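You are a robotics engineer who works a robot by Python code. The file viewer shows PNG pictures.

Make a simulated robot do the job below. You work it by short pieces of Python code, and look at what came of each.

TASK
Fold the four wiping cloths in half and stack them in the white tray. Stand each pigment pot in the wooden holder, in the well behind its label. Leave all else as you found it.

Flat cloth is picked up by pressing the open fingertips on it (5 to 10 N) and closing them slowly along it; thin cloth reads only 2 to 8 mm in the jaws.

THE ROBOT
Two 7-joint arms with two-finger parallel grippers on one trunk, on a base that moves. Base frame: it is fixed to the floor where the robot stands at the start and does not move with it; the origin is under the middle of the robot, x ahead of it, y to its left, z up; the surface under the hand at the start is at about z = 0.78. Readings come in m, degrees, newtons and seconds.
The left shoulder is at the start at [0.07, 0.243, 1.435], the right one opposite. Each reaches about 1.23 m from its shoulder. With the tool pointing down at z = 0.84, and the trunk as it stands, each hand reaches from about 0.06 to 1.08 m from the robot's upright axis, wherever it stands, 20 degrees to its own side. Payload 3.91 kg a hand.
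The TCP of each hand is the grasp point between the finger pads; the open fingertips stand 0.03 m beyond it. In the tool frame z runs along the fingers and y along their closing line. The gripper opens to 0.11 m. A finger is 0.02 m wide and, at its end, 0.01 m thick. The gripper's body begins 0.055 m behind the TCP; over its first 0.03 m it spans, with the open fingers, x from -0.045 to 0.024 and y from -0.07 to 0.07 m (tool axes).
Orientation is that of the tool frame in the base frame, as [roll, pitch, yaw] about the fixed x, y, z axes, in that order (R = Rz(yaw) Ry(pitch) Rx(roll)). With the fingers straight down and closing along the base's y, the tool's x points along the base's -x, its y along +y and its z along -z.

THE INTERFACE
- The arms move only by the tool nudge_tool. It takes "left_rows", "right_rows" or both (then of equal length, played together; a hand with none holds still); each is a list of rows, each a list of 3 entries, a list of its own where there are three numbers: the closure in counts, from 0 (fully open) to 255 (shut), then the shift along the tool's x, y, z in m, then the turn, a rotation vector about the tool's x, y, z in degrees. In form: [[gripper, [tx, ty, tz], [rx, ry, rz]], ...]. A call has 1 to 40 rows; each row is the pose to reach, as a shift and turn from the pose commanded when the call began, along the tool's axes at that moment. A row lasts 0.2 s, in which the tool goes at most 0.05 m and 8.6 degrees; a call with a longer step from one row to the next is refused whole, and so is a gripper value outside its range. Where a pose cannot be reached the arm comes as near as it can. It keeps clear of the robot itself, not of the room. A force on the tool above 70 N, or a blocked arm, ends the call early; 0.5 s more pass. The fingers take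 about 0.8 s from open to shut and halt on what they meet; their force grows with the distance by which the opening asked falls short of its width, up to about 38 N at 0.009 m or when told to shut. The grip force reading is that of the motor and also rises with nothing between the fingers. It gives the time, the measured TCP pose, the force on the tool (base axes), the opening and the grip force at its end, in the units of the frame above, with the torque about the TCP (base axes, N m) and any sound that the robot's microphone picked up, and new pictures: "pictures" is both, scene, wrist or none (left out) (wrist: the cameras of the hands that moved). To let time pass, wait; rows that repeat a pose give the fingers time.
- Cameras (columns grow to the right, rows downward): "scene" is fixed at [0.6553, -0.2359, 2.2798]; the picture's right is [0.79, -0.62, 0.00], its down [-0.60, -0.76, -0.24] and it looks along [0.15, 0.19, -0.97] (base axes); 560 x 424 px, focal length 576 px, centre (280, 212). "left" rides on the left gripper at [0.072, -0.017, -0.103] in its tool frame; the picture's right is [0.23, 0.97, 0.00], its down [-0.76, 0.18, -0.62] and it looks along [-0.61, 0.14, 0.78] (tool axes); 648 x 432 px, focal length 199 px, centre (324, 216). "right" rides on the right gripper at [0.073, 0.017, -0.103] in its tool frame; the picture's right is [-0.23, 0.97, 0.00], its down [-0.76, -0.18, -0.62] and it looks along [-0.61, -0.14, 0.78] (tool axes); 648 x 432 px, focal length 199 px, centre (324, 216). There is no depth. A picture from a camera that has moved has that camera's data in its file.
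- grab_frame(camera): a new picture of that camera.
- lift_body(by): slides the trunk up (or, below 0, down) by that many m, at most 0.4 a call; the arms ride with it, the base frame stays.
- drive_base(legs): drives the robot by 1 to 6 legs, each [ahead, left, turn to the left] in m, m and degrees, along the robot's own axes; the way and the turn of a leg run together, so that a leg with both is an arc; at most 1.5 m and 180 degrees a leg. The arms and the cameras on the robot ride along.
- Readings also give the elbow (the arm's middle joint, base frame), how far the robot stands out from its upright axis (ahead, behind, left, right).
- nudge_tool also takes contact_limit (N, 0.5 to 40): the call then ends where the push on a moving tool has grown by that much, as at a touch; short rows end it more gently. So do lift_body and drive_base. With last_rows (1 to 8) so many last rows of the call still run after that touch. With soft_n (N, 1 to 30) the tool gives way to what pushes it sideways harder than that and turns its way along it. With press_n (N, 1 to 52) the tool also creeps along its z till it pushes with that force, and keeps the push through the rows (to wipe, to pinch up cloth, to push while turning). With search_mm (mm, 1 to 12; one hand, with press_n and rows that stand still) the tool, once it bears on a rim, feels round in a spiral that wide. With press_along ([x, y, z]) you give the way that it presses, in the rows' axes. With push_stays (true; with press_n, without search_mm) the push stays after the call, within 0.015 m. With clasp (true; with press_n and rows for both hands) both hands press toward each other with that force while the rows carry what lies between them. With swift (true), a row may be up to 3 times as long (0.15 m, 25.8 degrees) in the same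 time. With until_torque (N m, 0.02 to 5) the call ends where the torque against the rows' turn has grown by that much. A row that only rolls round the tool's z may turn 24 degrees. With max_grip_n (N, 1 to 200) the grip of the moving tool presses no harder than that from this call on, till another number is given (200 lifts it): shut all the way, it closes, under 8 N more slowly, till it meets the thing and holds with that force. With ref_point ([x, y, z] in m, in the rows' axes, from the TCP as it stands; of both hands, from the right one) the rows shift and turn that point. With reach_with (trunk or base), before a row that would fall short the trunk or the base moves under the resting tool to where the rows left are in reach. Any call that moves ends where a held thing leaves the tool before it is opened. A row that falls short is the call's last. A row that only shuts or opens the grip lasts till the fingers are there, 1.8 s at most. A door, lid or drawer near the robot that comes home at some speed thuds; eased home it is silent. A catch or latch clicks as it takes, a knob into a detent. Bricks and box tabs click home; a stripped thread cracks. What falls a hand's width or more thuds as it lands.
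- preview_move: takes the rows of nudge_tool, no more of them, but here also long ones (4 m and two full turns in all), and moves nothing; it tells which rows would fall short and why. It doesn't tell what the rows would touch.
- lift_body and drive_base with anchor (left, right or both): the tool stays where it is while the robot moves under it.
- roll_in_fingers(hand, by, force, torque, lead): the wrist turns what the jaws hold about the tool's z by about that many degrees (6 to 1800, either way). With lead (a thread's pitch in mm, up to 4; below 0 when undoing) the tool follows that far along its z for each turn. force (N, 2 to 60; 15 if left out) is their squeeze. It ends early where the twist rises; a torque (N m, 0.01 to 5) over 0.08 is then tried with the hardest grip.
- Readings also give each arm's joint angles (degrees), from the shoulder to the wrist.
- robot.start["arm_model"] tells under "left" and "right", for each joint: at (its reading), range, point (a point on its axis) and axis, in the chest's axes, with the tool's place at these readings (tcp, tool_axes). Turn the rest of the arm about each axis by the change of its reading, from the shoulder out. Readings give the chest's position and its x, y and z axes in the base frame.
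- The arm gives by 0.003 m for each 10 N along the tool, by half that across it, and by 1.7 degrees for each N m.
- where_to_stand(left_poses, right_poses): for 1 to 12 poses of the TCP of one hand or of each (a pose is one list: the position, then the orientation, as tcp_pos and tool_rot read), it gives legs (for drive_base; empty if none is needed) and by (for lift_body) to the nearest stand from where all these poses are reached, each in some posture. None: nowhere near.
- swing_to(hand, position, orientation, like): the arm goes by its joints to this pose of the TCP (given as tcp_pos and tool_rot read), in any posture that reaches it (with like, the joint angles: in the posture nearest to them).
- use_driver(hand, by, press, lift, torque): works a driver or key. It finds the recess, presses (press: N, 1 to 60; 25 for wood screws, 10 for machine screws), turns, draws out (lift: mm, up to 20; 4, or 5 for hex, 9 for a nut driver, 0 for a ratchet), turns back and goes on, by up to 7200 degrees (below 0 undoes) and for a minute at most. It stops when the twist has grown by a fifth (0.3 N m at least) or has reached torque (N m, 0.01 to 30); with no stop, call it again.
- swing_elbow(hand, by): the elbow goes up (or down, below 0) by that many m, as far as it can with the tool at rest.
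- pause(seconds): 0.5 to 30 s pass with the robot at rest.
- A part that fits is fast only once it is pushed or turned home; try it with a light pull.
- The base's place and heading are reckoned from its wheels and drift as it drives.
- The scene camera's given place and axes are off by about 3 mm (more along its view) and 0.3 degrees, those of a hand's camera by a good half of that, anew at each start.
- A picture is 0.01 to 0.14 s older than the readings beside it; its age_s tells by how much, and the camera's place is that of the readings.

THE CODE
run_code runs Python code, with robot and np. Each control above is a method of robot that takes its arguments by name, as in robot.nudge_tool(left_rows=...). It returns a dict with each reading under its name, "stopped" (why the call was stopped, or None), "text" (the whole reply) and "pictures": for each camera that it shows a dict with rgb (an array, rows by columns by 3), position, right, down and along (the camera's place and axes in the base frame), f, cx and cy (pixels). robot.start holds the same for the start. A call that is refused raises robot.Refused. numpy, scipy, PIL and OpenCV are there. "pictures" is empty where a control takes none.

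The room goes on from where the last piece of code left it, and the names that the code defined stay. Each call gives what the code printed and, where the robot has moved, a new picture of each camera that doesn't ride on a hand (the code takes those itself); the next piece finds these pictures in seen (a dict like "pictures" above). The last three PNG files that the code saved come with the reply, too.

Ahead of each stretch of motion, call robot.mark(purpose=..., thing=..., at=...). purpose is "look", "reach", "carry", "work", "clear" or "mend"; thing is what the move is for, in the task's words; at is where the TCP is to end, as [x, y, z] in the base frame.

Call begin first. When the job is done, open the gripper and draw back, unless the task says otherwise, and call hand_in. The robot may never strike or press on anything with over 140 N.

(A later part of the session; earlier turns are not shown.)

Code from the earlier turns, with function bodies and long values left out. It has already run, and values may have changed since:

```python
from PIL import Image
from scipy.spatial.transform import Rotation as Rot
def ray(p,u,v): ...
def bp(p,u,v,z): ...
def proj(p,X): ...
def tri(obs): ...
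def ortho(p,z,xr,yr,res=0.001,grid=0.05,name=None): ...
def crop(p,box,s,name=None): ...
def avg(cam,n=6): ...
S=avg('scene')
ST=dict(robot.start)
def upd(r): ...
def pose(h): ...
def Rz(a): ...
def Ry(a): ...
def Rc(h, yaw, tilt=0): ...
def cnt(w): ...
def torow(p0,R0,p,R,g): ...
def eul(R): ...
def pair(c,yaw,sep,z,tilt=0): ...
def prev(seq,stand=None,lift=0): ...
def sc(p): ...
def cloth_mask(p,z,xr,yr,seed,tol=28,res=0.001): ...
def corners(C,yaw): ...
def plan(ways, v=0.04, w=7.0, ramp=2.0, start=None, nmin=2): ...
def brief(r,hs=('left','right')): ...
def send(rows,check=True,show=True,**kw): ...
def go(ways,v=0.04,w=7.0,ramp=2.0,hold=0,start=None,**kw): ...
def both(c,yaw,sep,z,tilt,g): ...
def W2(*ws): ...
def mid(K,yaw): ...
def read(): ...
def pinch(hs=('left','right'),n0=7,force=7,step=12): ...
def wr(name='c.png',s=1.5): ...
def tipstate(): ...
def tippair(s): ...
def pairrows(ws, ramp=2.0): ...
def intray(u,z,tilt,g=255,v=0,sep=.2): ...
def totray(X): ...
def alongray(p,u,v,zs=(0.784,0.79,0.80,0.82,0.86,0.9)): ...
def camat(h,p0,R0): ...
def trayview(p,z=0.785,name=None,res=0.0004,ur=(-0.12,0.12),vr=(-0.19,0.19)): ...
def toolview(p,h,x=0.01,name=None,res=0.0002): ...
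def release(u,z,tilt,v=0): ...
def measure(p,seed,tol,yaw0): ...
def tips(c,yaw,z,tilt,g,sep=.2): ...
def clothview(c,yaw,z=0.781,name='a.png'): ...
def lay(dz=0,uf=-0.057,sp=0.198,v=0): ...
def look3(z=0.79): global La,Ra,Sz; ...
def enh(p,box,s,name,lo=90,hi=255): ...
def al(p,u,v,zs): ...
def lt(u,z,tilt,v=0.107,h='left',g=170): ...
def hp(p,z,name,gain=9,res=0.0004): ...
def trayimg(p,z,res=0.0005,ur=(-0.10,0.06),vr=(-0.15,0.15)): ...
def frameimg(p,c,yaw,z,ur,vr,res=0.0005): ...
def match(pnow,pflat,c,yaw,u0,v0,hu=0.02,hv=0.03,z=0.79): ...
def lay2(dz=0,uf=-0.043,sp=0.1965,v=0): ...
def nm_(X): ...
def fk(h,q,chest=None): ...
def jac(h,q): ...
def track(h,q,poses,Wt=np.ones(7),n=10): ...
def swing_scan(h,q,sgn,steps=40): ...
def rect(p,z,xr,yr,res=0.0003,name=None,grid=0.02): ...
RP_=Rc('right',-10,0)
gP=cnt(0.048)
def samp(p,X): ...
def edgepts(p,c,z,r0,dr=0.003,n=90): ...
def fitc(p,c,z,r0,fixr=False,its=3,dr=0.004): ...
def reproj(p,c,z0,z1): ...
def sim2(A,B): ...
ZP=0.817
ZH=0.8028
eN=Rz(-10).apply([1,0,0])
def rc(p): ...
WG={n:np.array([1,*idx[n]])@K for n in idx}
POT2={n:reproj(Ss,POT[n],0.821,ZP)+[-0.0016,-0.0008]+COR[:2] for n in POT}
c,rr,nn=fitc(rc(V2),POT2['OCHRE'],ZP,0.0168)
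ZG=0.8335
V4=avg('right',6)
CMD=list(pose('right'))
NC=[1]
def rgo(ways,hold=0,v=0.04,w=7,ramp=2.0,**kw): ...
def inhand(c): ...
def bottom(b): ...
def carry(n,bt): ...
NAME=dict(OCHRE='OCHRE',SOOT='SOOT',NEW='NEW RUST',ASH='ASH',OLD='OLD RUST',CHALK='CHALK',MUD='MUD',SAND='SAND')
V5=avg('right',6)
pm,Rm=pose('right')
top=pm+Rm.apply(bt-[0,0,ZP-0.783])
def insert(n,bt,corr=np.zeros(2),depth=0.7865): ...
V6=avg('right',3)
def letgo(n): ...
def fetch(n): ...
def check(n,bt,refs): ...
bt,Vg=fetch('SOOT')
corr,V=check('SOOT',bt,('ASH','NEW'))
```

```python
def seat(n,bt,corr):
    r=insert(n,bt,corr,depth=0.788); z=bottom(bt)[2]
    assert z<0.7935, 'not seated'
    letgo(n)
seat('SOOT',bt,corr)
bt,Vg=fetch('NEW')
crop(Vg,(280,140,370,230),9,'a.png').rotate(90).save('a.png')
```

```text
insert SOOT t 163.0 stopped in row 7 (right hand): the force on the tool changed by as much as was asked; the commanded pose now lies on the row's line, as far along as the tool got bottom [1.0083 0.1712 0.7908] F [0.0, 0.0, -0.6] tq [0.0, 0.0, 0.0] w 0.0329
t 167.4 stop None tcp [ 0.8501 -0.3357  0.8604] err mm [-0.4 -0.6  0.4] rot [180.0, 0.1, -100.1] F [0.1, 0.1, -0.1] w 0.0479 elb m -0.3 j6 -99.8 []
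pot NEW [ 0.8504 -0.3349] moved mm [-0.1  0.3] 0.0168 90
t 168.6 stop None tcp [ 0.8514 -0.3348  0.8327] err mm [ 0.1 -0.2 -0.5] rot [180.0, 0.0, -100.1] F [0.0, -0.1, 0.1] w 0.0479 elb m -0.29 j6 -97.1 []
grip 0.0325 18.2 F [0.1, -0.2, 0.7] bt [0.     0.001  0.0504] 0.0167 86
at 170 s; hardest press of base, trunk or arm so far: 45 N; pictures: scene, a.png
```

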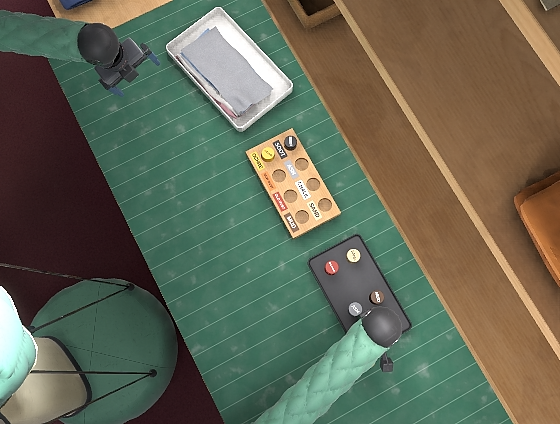

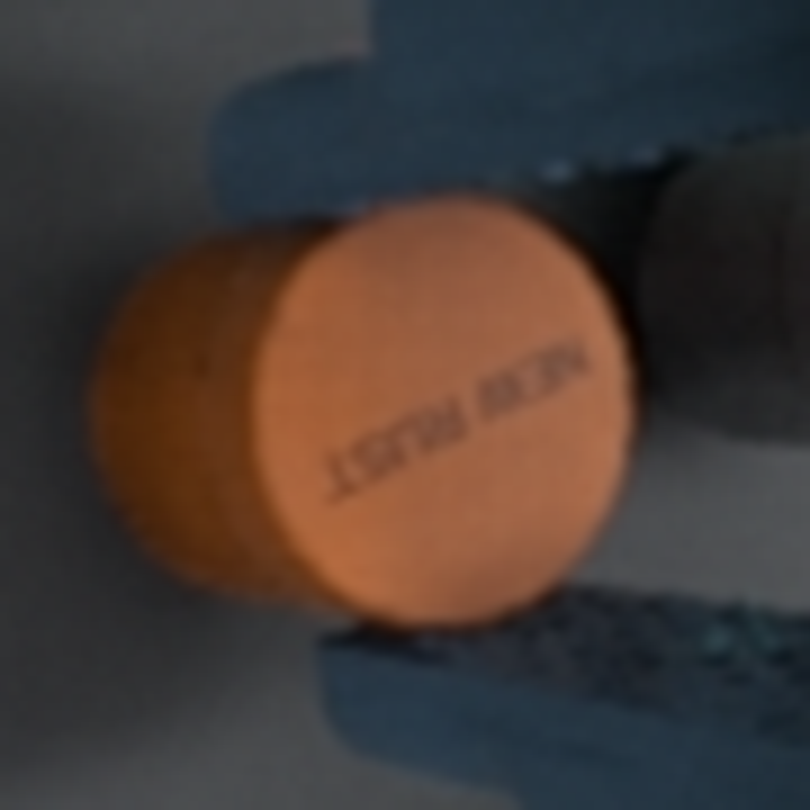

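```python
r=carry('NEW',bt); assert not r['stopped']
corr,V=check('NEW',bt,('OLD','CHALK','ASH')); crop(V,(200,60,448,260),3,'a.png')
assert np.linalg.norm(corr)<0.002
seat('NEW',bt,corr)
bt,Vg=fetch('ASH')
r=carry('ASH',bt); assert not r['stopped']
corr,V=check('ASH',bt,('OLD','CHALK')); crop(V,(200,60,448,260),3,'b.png')
assert np.linalg.norm(corr)<0.002
seat('ASH',bt,corr)
```

```text
t 174.1 stop None tcp [0.9291 0.12   0.8605] err mm [-1.  -0.  -0.7] rot [-179.8, 0.0, -100.1] F [0.1, 0.1, -0.4] w 0.0325 elb m -0.02 j6 -103.3 []
  OLD [-0.06  0.04] 0.0185 90
  CHALK [ 0.12 -0.04] 0.0185 90
  ASH [0.02 0.08] 0.0184 86
  pot top seen [ 0.05 -0.42] bottom-well [-0.81 -0.06]
insert NEW t 176.1 stopped in row 7 (right hand): the force on the tool changed by as much as was asked; the commanded pose now lies on the row's line, as far along as the tool got bottom [0.9302 0.1198 0.7909] F [0.2, 0.0, -0.2] tq [-0.01, 0.03, 0.01] w 0.0325
t 179.8 stop None tcp [ 0.8598 -0.2762  0.8598] err mm [-1.1  0.  -0.2] rot [-179.9, 0.0, -100.0] F [0.2, -0.1, -0.1] w 0.0476 elb m -0.27 j6 -100.9 []
pot ASH [ 0.8609 -0.276 ] moved mm [0.1 0.2] 0.0167 90
t 181.0 stop None tcp [ 0.8616 -0.2759  0.8336] err mm [-0.7  0.2 -0. ] rot [-179.8, -0.1, -100.1] F [0.1, 0.0, 0.0] w 0.0476 elb m -0.27 j6 -98.2 []
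grip 0.0325 18.2 F [0.0, -0.1, 0.0] bt [0.0004 0.0009 0.0508] 0.0168 89
t 186.0 stop None tcp [0.9969 0.1088 0.8608] err mm [-1.1  0.6 -0.8] rot [-180.0, 0.0, -100.0] F [0.0, 0.0, -0.3] w 0.0325 elb m -0.0 j6 -99.4 []
  OLD [-0.12  0.22] 0.0185 84
  CHALK [-0.02  0.18] 0.0185 90
  pot top seen [0.39 0.07] bottom-well [-1.07  0.63]
insert ASH t 188.0 stopped in row 7 (right hand): the force on the tool changed by as much as was asked; the commanded pose now lies on the row's line, as far along as the tool got bottom [0.9968 0.1077 0.7904] F [0.1, 0.0, -0.3] tq [0.0, 0.01, 0.0] w 0.0325
at 189 s; hardest press of base, trunk or arm so far: 45 N; pictures: scene, a.png, b.png
```

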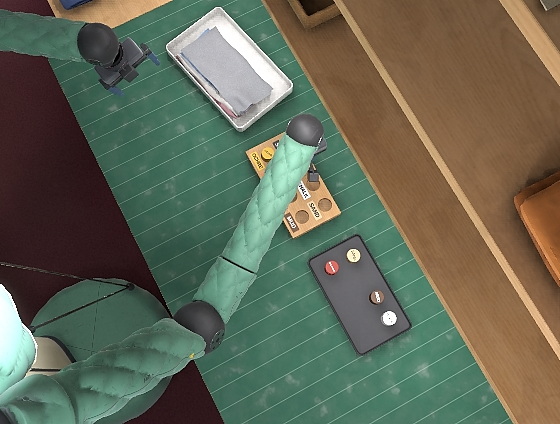

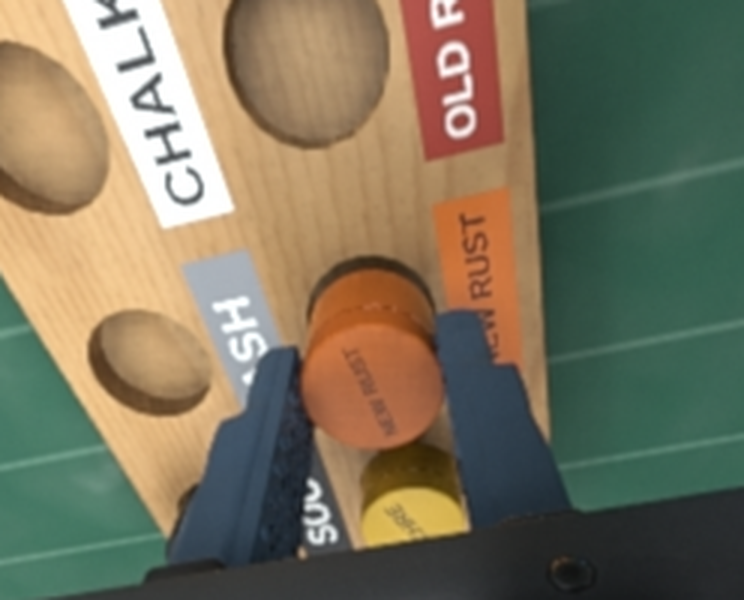

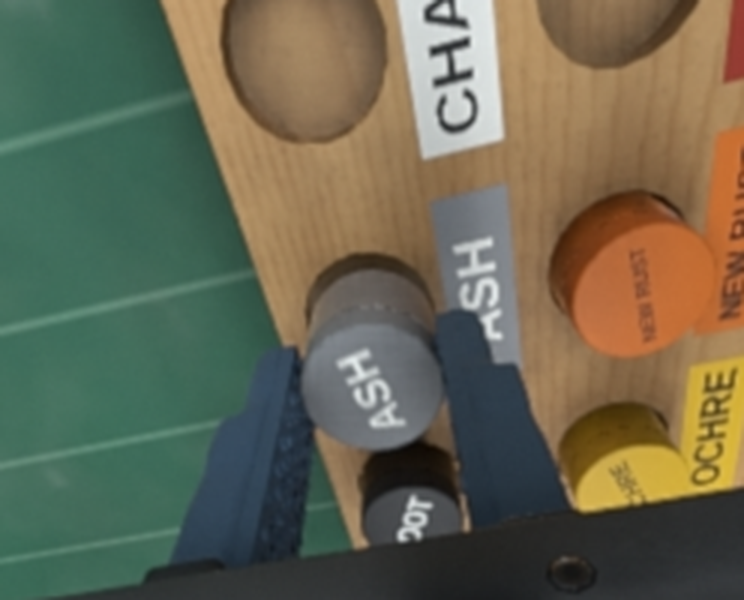

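```python
for n,refs,f in(('OLD',('MUD','SAND','CHALK'),'a.png'),('CHALK',('MUD','SAND'),'b.png')):
    bt,Vg=fetch(n)
    r=carry(n,bt); assert not r['stopped']
    corr,V=check(n,bt,refs); crop(V,(200,60,448,260),4,f)
    assert np.linalg.norm(corr)<0.002
    seat(n,bt,corr)
```

```text
t 191.1 stop None tcp [ 0.881  -0.1572  0.8595] err mm [-0.7  0.7 -0.5] rot [179.9, -0.1, -100.0] F [0.4, 0.0, 0.0] w 0.0473 elb m -0.21 j6 -103.0 []
pot OLD [ 0.882  -0.1578] moved mm [0.3 0.1] 0.0165 87
t 192.4 stop None tcp [ 0.8828 -0.1578  0.8337] err mm [-0.2  0.7 -0.1] rot [-180.0, -0.1, -100.0] F [0.2, -0.1, 0.4] w 0.0473 elb m -0.21 j6 -100.3 []
grip 0.0325 19.1 F [0.1, 0.1, 0.0] bt [0.0002 0.0011 0.0505] 0.0166 76
t 196.3 stop None tcp [0.9184 0.0581 0.861 ] err mm [-0.4  0.9 -0.3] rot [-180.0, 0.0, -100.0] F [0.2, -0.2, -0.2] w 0.0325 elb m -0.07 j6 -104.0 []
  MUD [ 0.08 -0.07] 0.0185 90
  SAND [ 0.26 -0.13] 0.0184 90
  CHALK [ 0.2  -0.02] 0.0183 90
  pot top seen [0.15 0.1 ] bottom-well [-0.44  0.9 ]
insert OLD t 198.3 stopped in row 7 (right hand): the force on the tool changed by as much as was asked; the commanded pose now lies on the row's line, as far along as the tool got bottom [0.9188 0.0562 0.791 ] F [0.3, 0.0, -0.2] tq [-0.01, 0.03, 0.01] w 0.0325
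t 202.2 stop None tcp [ 0.9134 -0.3454  0.8598] err mm [-0.2  0.6 -0.2] rot [179.9, 0.0, -100.0] F [0.2, 0.1, 0.0] w 0.0476 elb m -0.28 j6 -97.3 []
pot CHALK [ 0.9136 -0.3462] moved mm [-0.  -0.2] 0.017 90
t 203.2 stop None tcp [ 0.9144 -0.3467  0.8332] err mm [ 0.1 -0.  -0.4] rot [179.9, 0.0, -100.0] F [0.4, -0.3, 0.1] w 0.0476 elb m -0.28 j6 -94.7 []
grip 0.0329 18.5 F [0.4, 0.1, 0.0] bt [-0.0009  0.0007  0.0504] 0.017 90
t 208.1 stop None tcp [0.9849 0.0445 0.8614] err mm [-1.3  0.6  0.2] rot [180.0, 0.2, -100.0] F [0.1, -0.2, -0.3] w 0.0329 elb m -0.05 j6 -100.3 []
  MUD [-0.01  0.39] 0.0185 90
  SAND [0.11 0.37] 0.0184 90
  pot top seen [-0.13  0.23] bottom-well [-1.27  0.73]
insert CHALK t 210.1 stopped in row 7 (right hand): the force on the tool changed by as much as was asked; the commanded pose now lies on the row's line, as far along as the tool got bottom [0.9863 0.046  0.7903] F [0.3, 0.0, -0.2] tq [-0.01, 0.03, 0.01] w 0.0329
at 211 s; hardest press of base, trunk or arm so far: 45 N; pictures: scene, a.png, b.png
```

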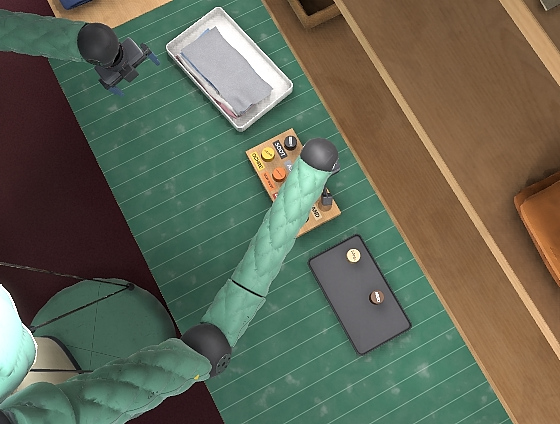

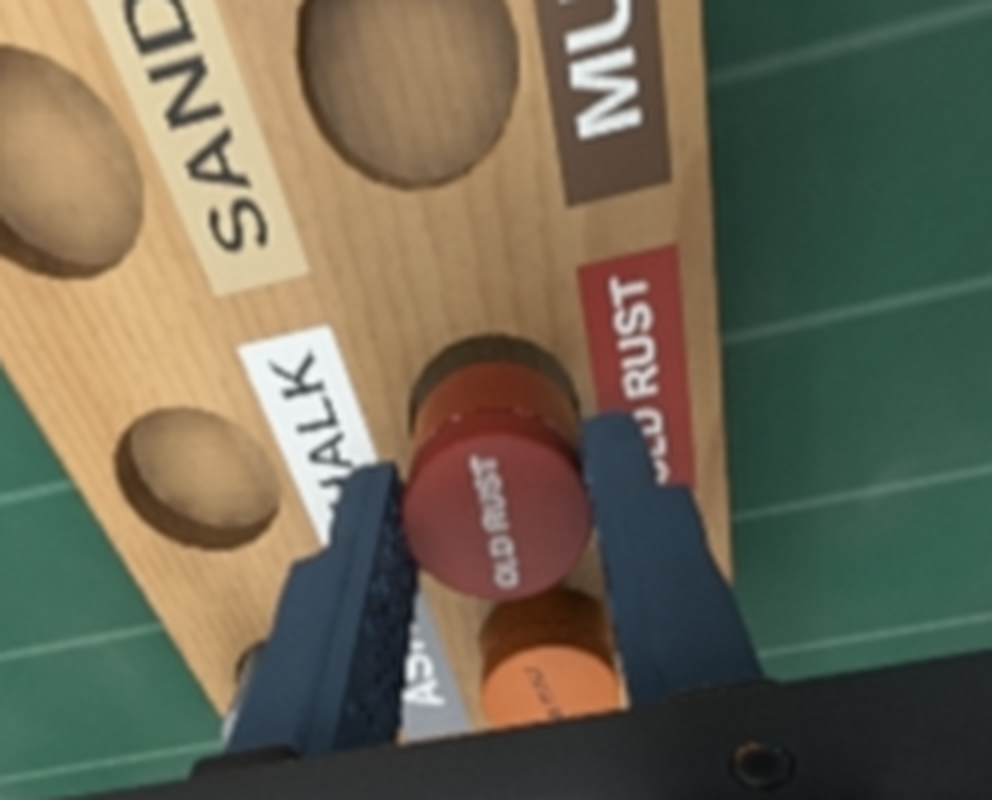

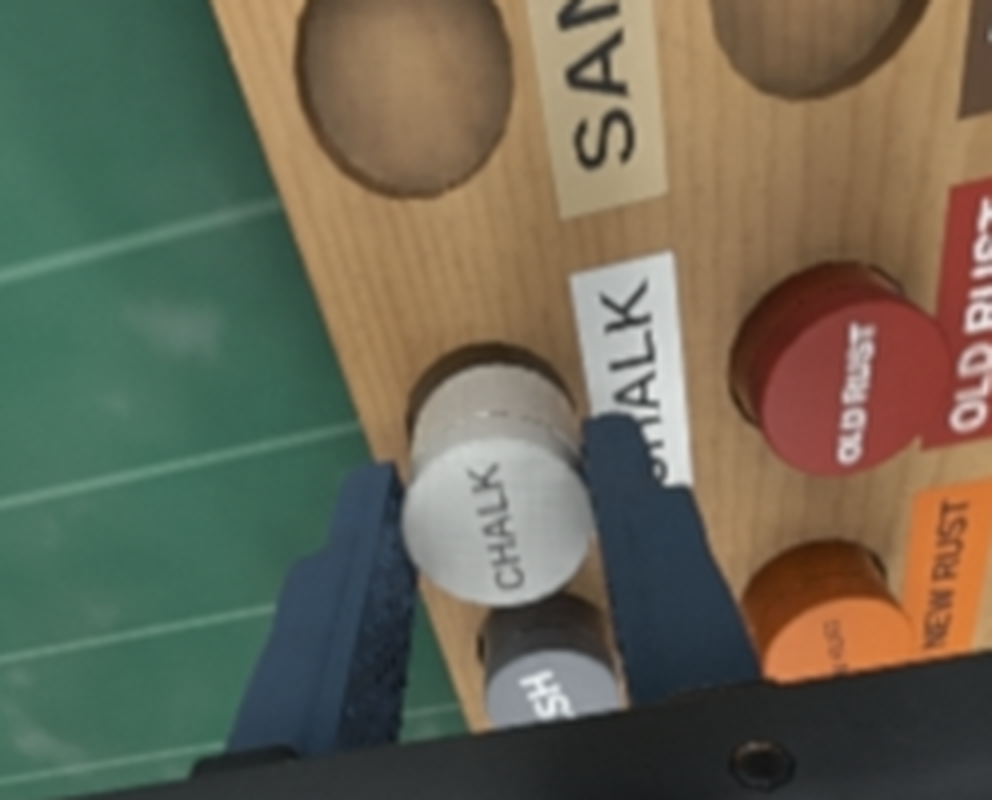

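```python
for n,refs,f in(('MUD',('SAND',),'a.png'),('SAND',(),'b.png')):
    bt,Vg=fetch(n)
    r=carry(n,bt); assert not r['stopped']
    corr,V=check(n,bt,refs); crop(V,(200,60,448,260),4,f)
    assert np.linalg.norm(corr)<0.002
    seat(n,bt,corr)
```

```text
t 213.7 stop None tcp [ 0.923  -0.2882  0.8603] err mm [-0.7 -1.   0.3] rot [-179.9, -0.1, -99.9] F [0.4, -0.2, 0.2] w 0.0479 elb m -0.26 j6 -98.4 []
pot MUD [ 0.9238 -0.2874] moved mm [ 0.1 -0.2] 0.0162 83
t 214.7 stop None tcp [ 0.925  -0.2867  0.8333] err mm [0.  0.1 0. ] rot [180.0, -0.1, -99.9] F [0.2, 0.0, 0.1] w 0.0479 elb m -0.25 j6 -95.7 []
grip 0.0325 18.6 F [-0.1, -0.2, 1.0] bt [0.0002 0.0008 0.0511] 0.0163 71
t 218.9 stop None tcp [ 0.9066 -0.0058  0.8624] err mm [-0.6 -0.1  0.5] rot [180.0, 0.0, -99.9] F [0.2, -0.3, -0.1] w 0.0325 elb m -0.12 j6 -104.1 []
  SAND [ 0.18 -0.14] 0.0184 90
  pot top seen [-0.43  0.15] bottom-well [-0.58 -0.13]
insert MUD t 220.9 stopped in row 7 (right hand): the force on the tool changed by as much as was asked; the commanded pose now lies on the row's line, as far along as the tool got bottom [ 0.907  -0.0052  0.7909] F [0.4, 0.1, 1.1] tq [0.03, 0.0, 0.0] w 0.0325
t 223.6 stop None tcp [ 0.9443 -0.1695  0.8606] err mm [-0.4 -0.8  0.6] rot [179.9, 0.0, -99.9] F [0.4, -0.1, 0.2] w 0.0476 elb m -0.19 j6 -100.2 []
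pot SAND [ 0.9449 -0.1688] moved mm [ 0.2 -0. ] 0.0169 90
t 224.7 stop None tcp [ 0.9448 -0.1689  0.8335] err mm [-0.9 -0.6  0.4] rot [179.9, 0.0, -99.9] F [0.3, -0.1, 0.1] w 0.0476 elb m -0.19 j6 -97.5 []
grip 0.0325 18.1 F [-0.2, -0.6, 1.1] bt [0.0001 0.0007 0.0511] 0.0168 90
t 228.0 stop None tcp [ 0.9748 -0.0186  0.862 ] err mm [-0.2 -0.6  0.1] rot [179.9, 0.0, -99.9] F [0.1, 0.1, -0.4] w 0.0325 elb m -0.1 j6 -100.7 []
  pot top seen [-0.01 -0.06] bottom-well [-0.25 -0.58]
insert SAND t 230.1 stopped in row 7 (right hand): the force on the tool changed by as much as was asked; the commanded pose now lies on the row's line, as far along as the tool got bottom [ 0.9749 -0.0174  0.791 ] F [0.1, 0.0, 0.0] tq [0.0, 0.0, 0.0] w 0.0325
at 231 s; hardest press of base, trunk or arm so far: 45 N; pictures: scene, a.png, b.png
```

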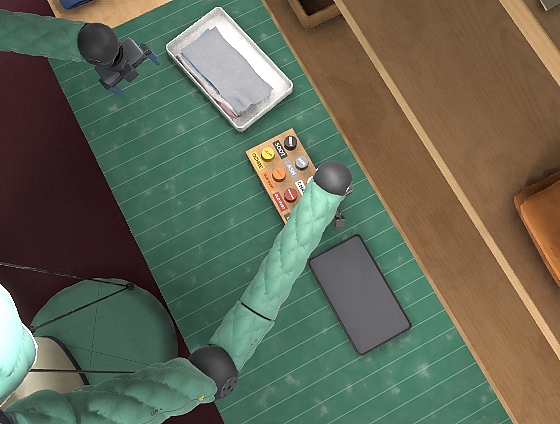

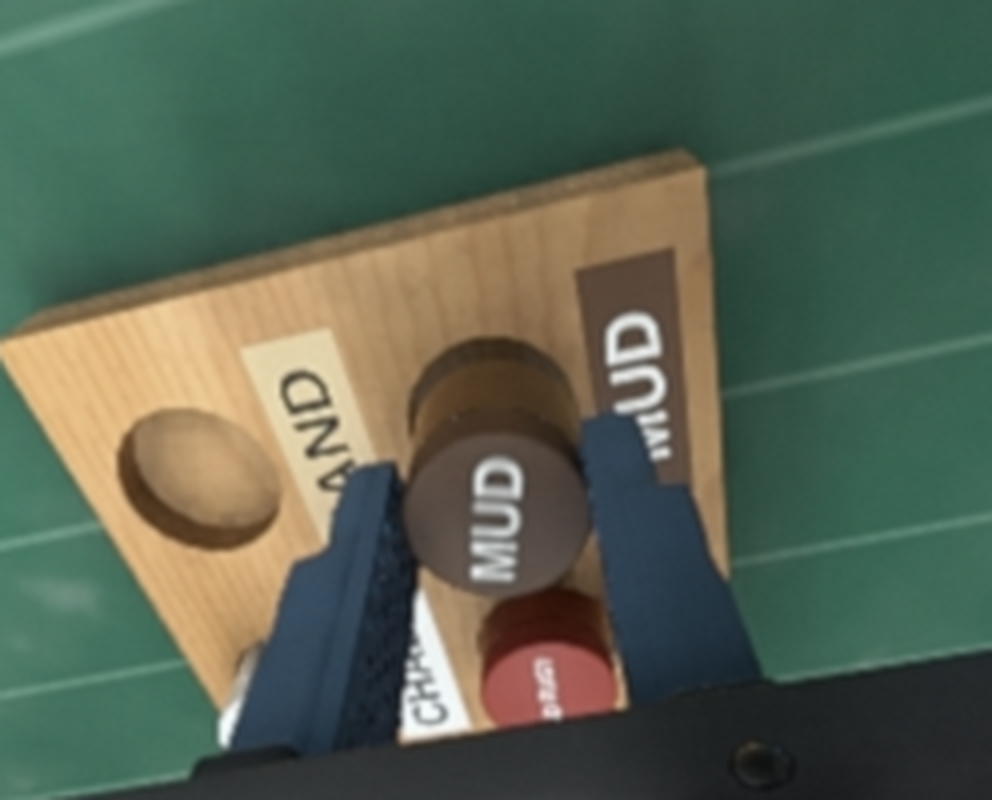

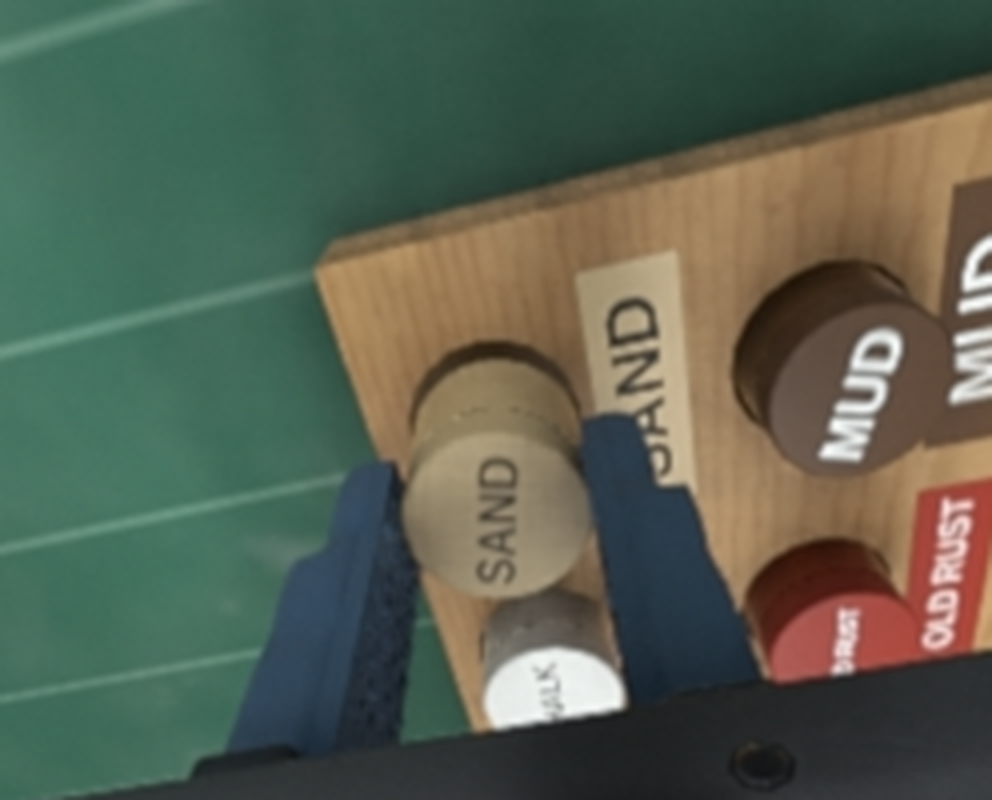

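```python
robot.mark(purpose='clear',thing='pigment pots and wooden holder',at=[0.78,-0.02,0.96])
p0=CMD[0]
r=rgo([(p0+[0,0,0.03],RP_,gP),(p0+[-0.02,0,0.06],RP_,120),((0.78,-0.02,0.96),Rc('right',-10,12),0)],v=0.035)
brief(r)
SF=avg('scene',12); LF=avg('left',6); RF=avg('right',6)
ortho(sc(SF),0.81,(0.78,1.18),(-0.44,0.68),res=0.0007,grid=0,name='a.png')
Image.fromarray(np.vstack([LF['rgb'],RF['rgb']])).resize((972,1296),Image.LANCZOS).save('b.png')
d=np.abs(SF['rgb'].astype(int)-S['rgb'].astype(int)).max(2); Image.fromarray(np.clip(d*3,0,255).astype(np.uint8)).resize((1120,848)).save('c.png')
for n in WG: 
    c,rr,nn=fitc(sc(SF),WG[n]+[0.001,0.001],0.825,0.017); print(n,((c-WG[n])*1000).round(1),round(rr,4))
```

```text
t 233.3 stop None tcp [ 0.7791 -0.0206  0.9595] err mm [-0.9 -0.6 -0.5] rot [-168.0, -0.1, -100.0] F [-0.2, 0.2, 0.4] w 0.1078 elb m -0.2 j6 -108.5 []
t 233.3 stopped None
  left [0.7806, 0.5107, 0.9689] [168.0, -0.1, 90.1] F [-0.1, -0.2, -0.4] w 0.1099 gf 0.0 q [26.4, 58.9, -45.5, 117.6, 49.4, -82.1, -42.2] elb [0.37, 0.852, 1.177]
  right [0.7791, -0.0206, 0.9595] [-168.0, -0.1, -100.0] F [-0.2, 0.2, 0.4] w 0.1078 gf 0.0 q [13.3, 21.2, -25.1, 117.0, 18.9, -108.5, -48.8] elb [0.347, -0.263, 0.947]
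   ["right joints allow a turn about the tool's z of: [100.0, -160.0]", 'hardest press of base, trunk or arm so far: 45 N', 'stops so far: 2']
SOOT [2.3 0.9] 0.0165
ASH [1.2 0.7] 0.0166
CHALK [1.9 0.3] 0.0172
SAND [2.  0.2] 0.0168
OCHRE [ 2.3 -0.3] 0.0167
NEW [2.5 0. ] 0.0166
OLD [ 2.5 -0.2] 0.0167
MUD [ 2.6 -0.1] 0.0167
at 233 s; hardest press of base, trunk or arm so far: 45 N; pictures: scene, a.png, b.png, c.png
```

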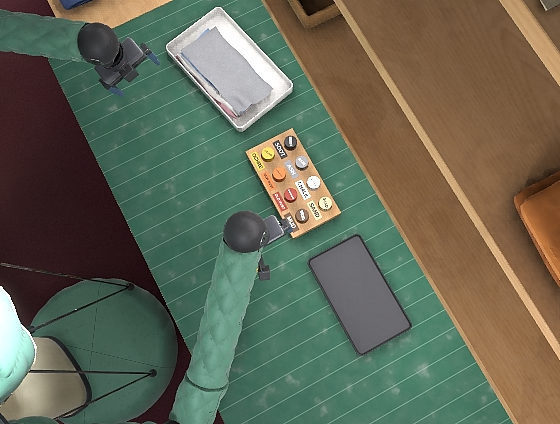

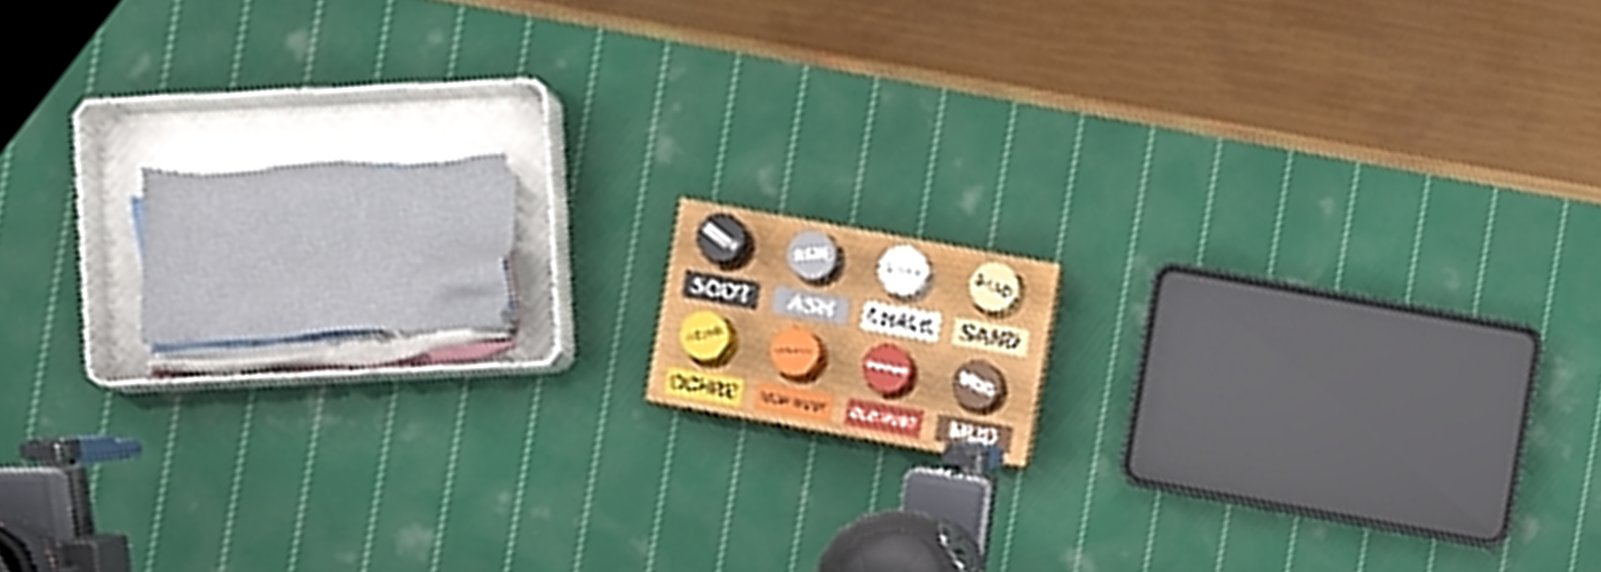

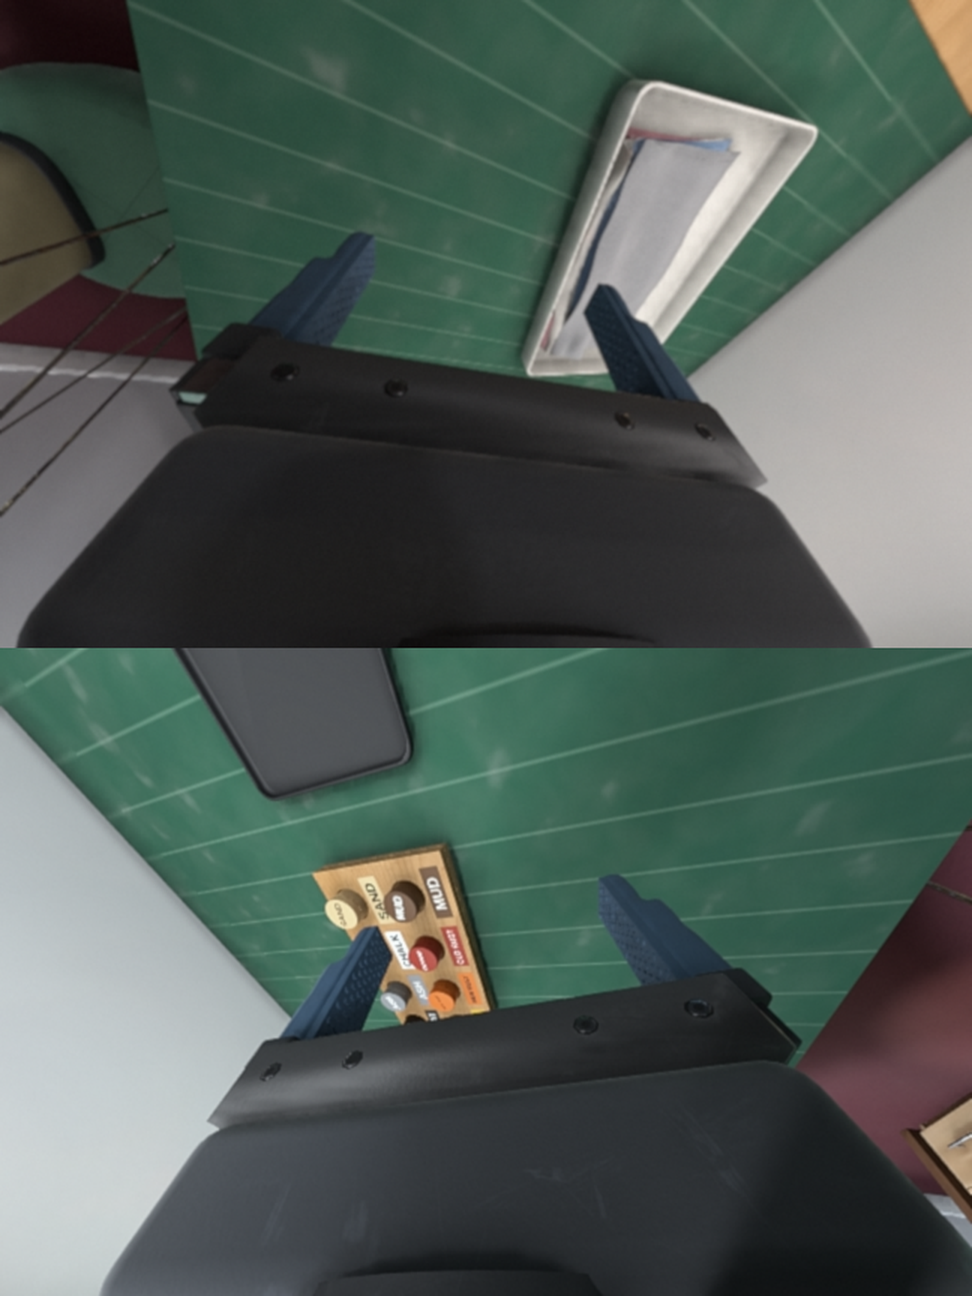

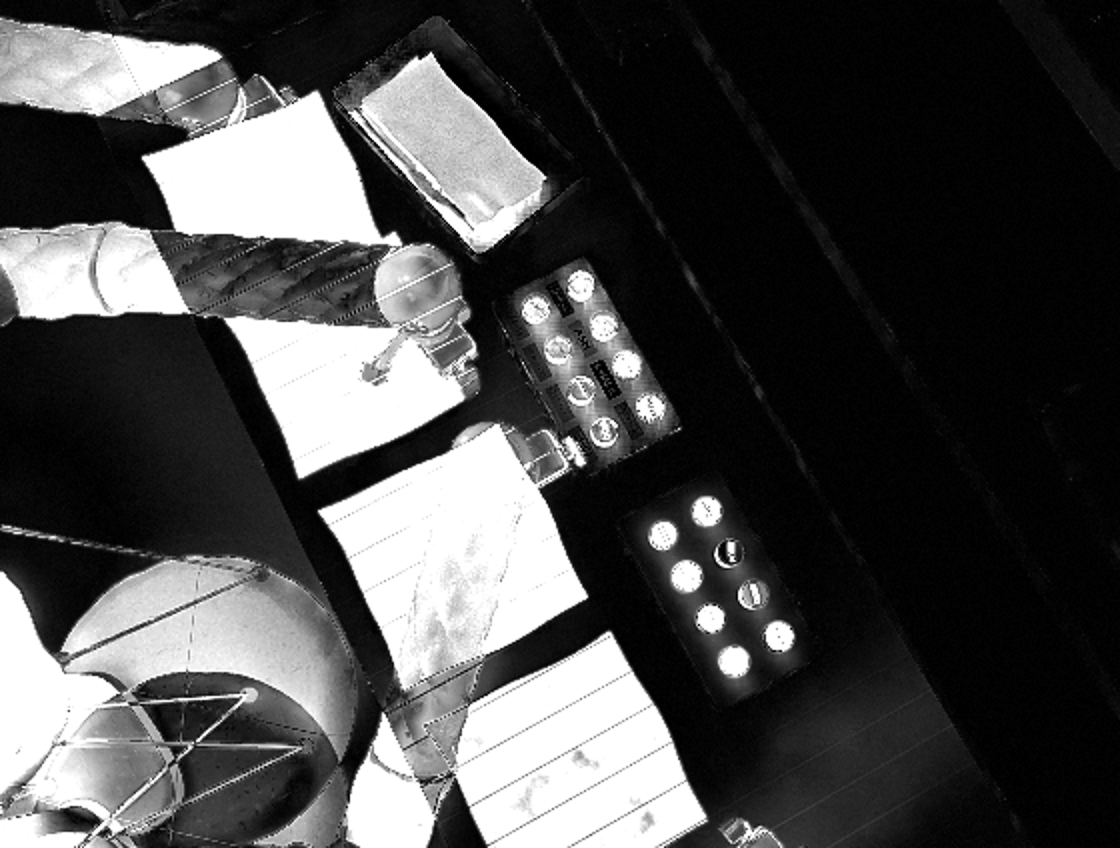

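Request:
hand_in()

```text
Handed in.
```

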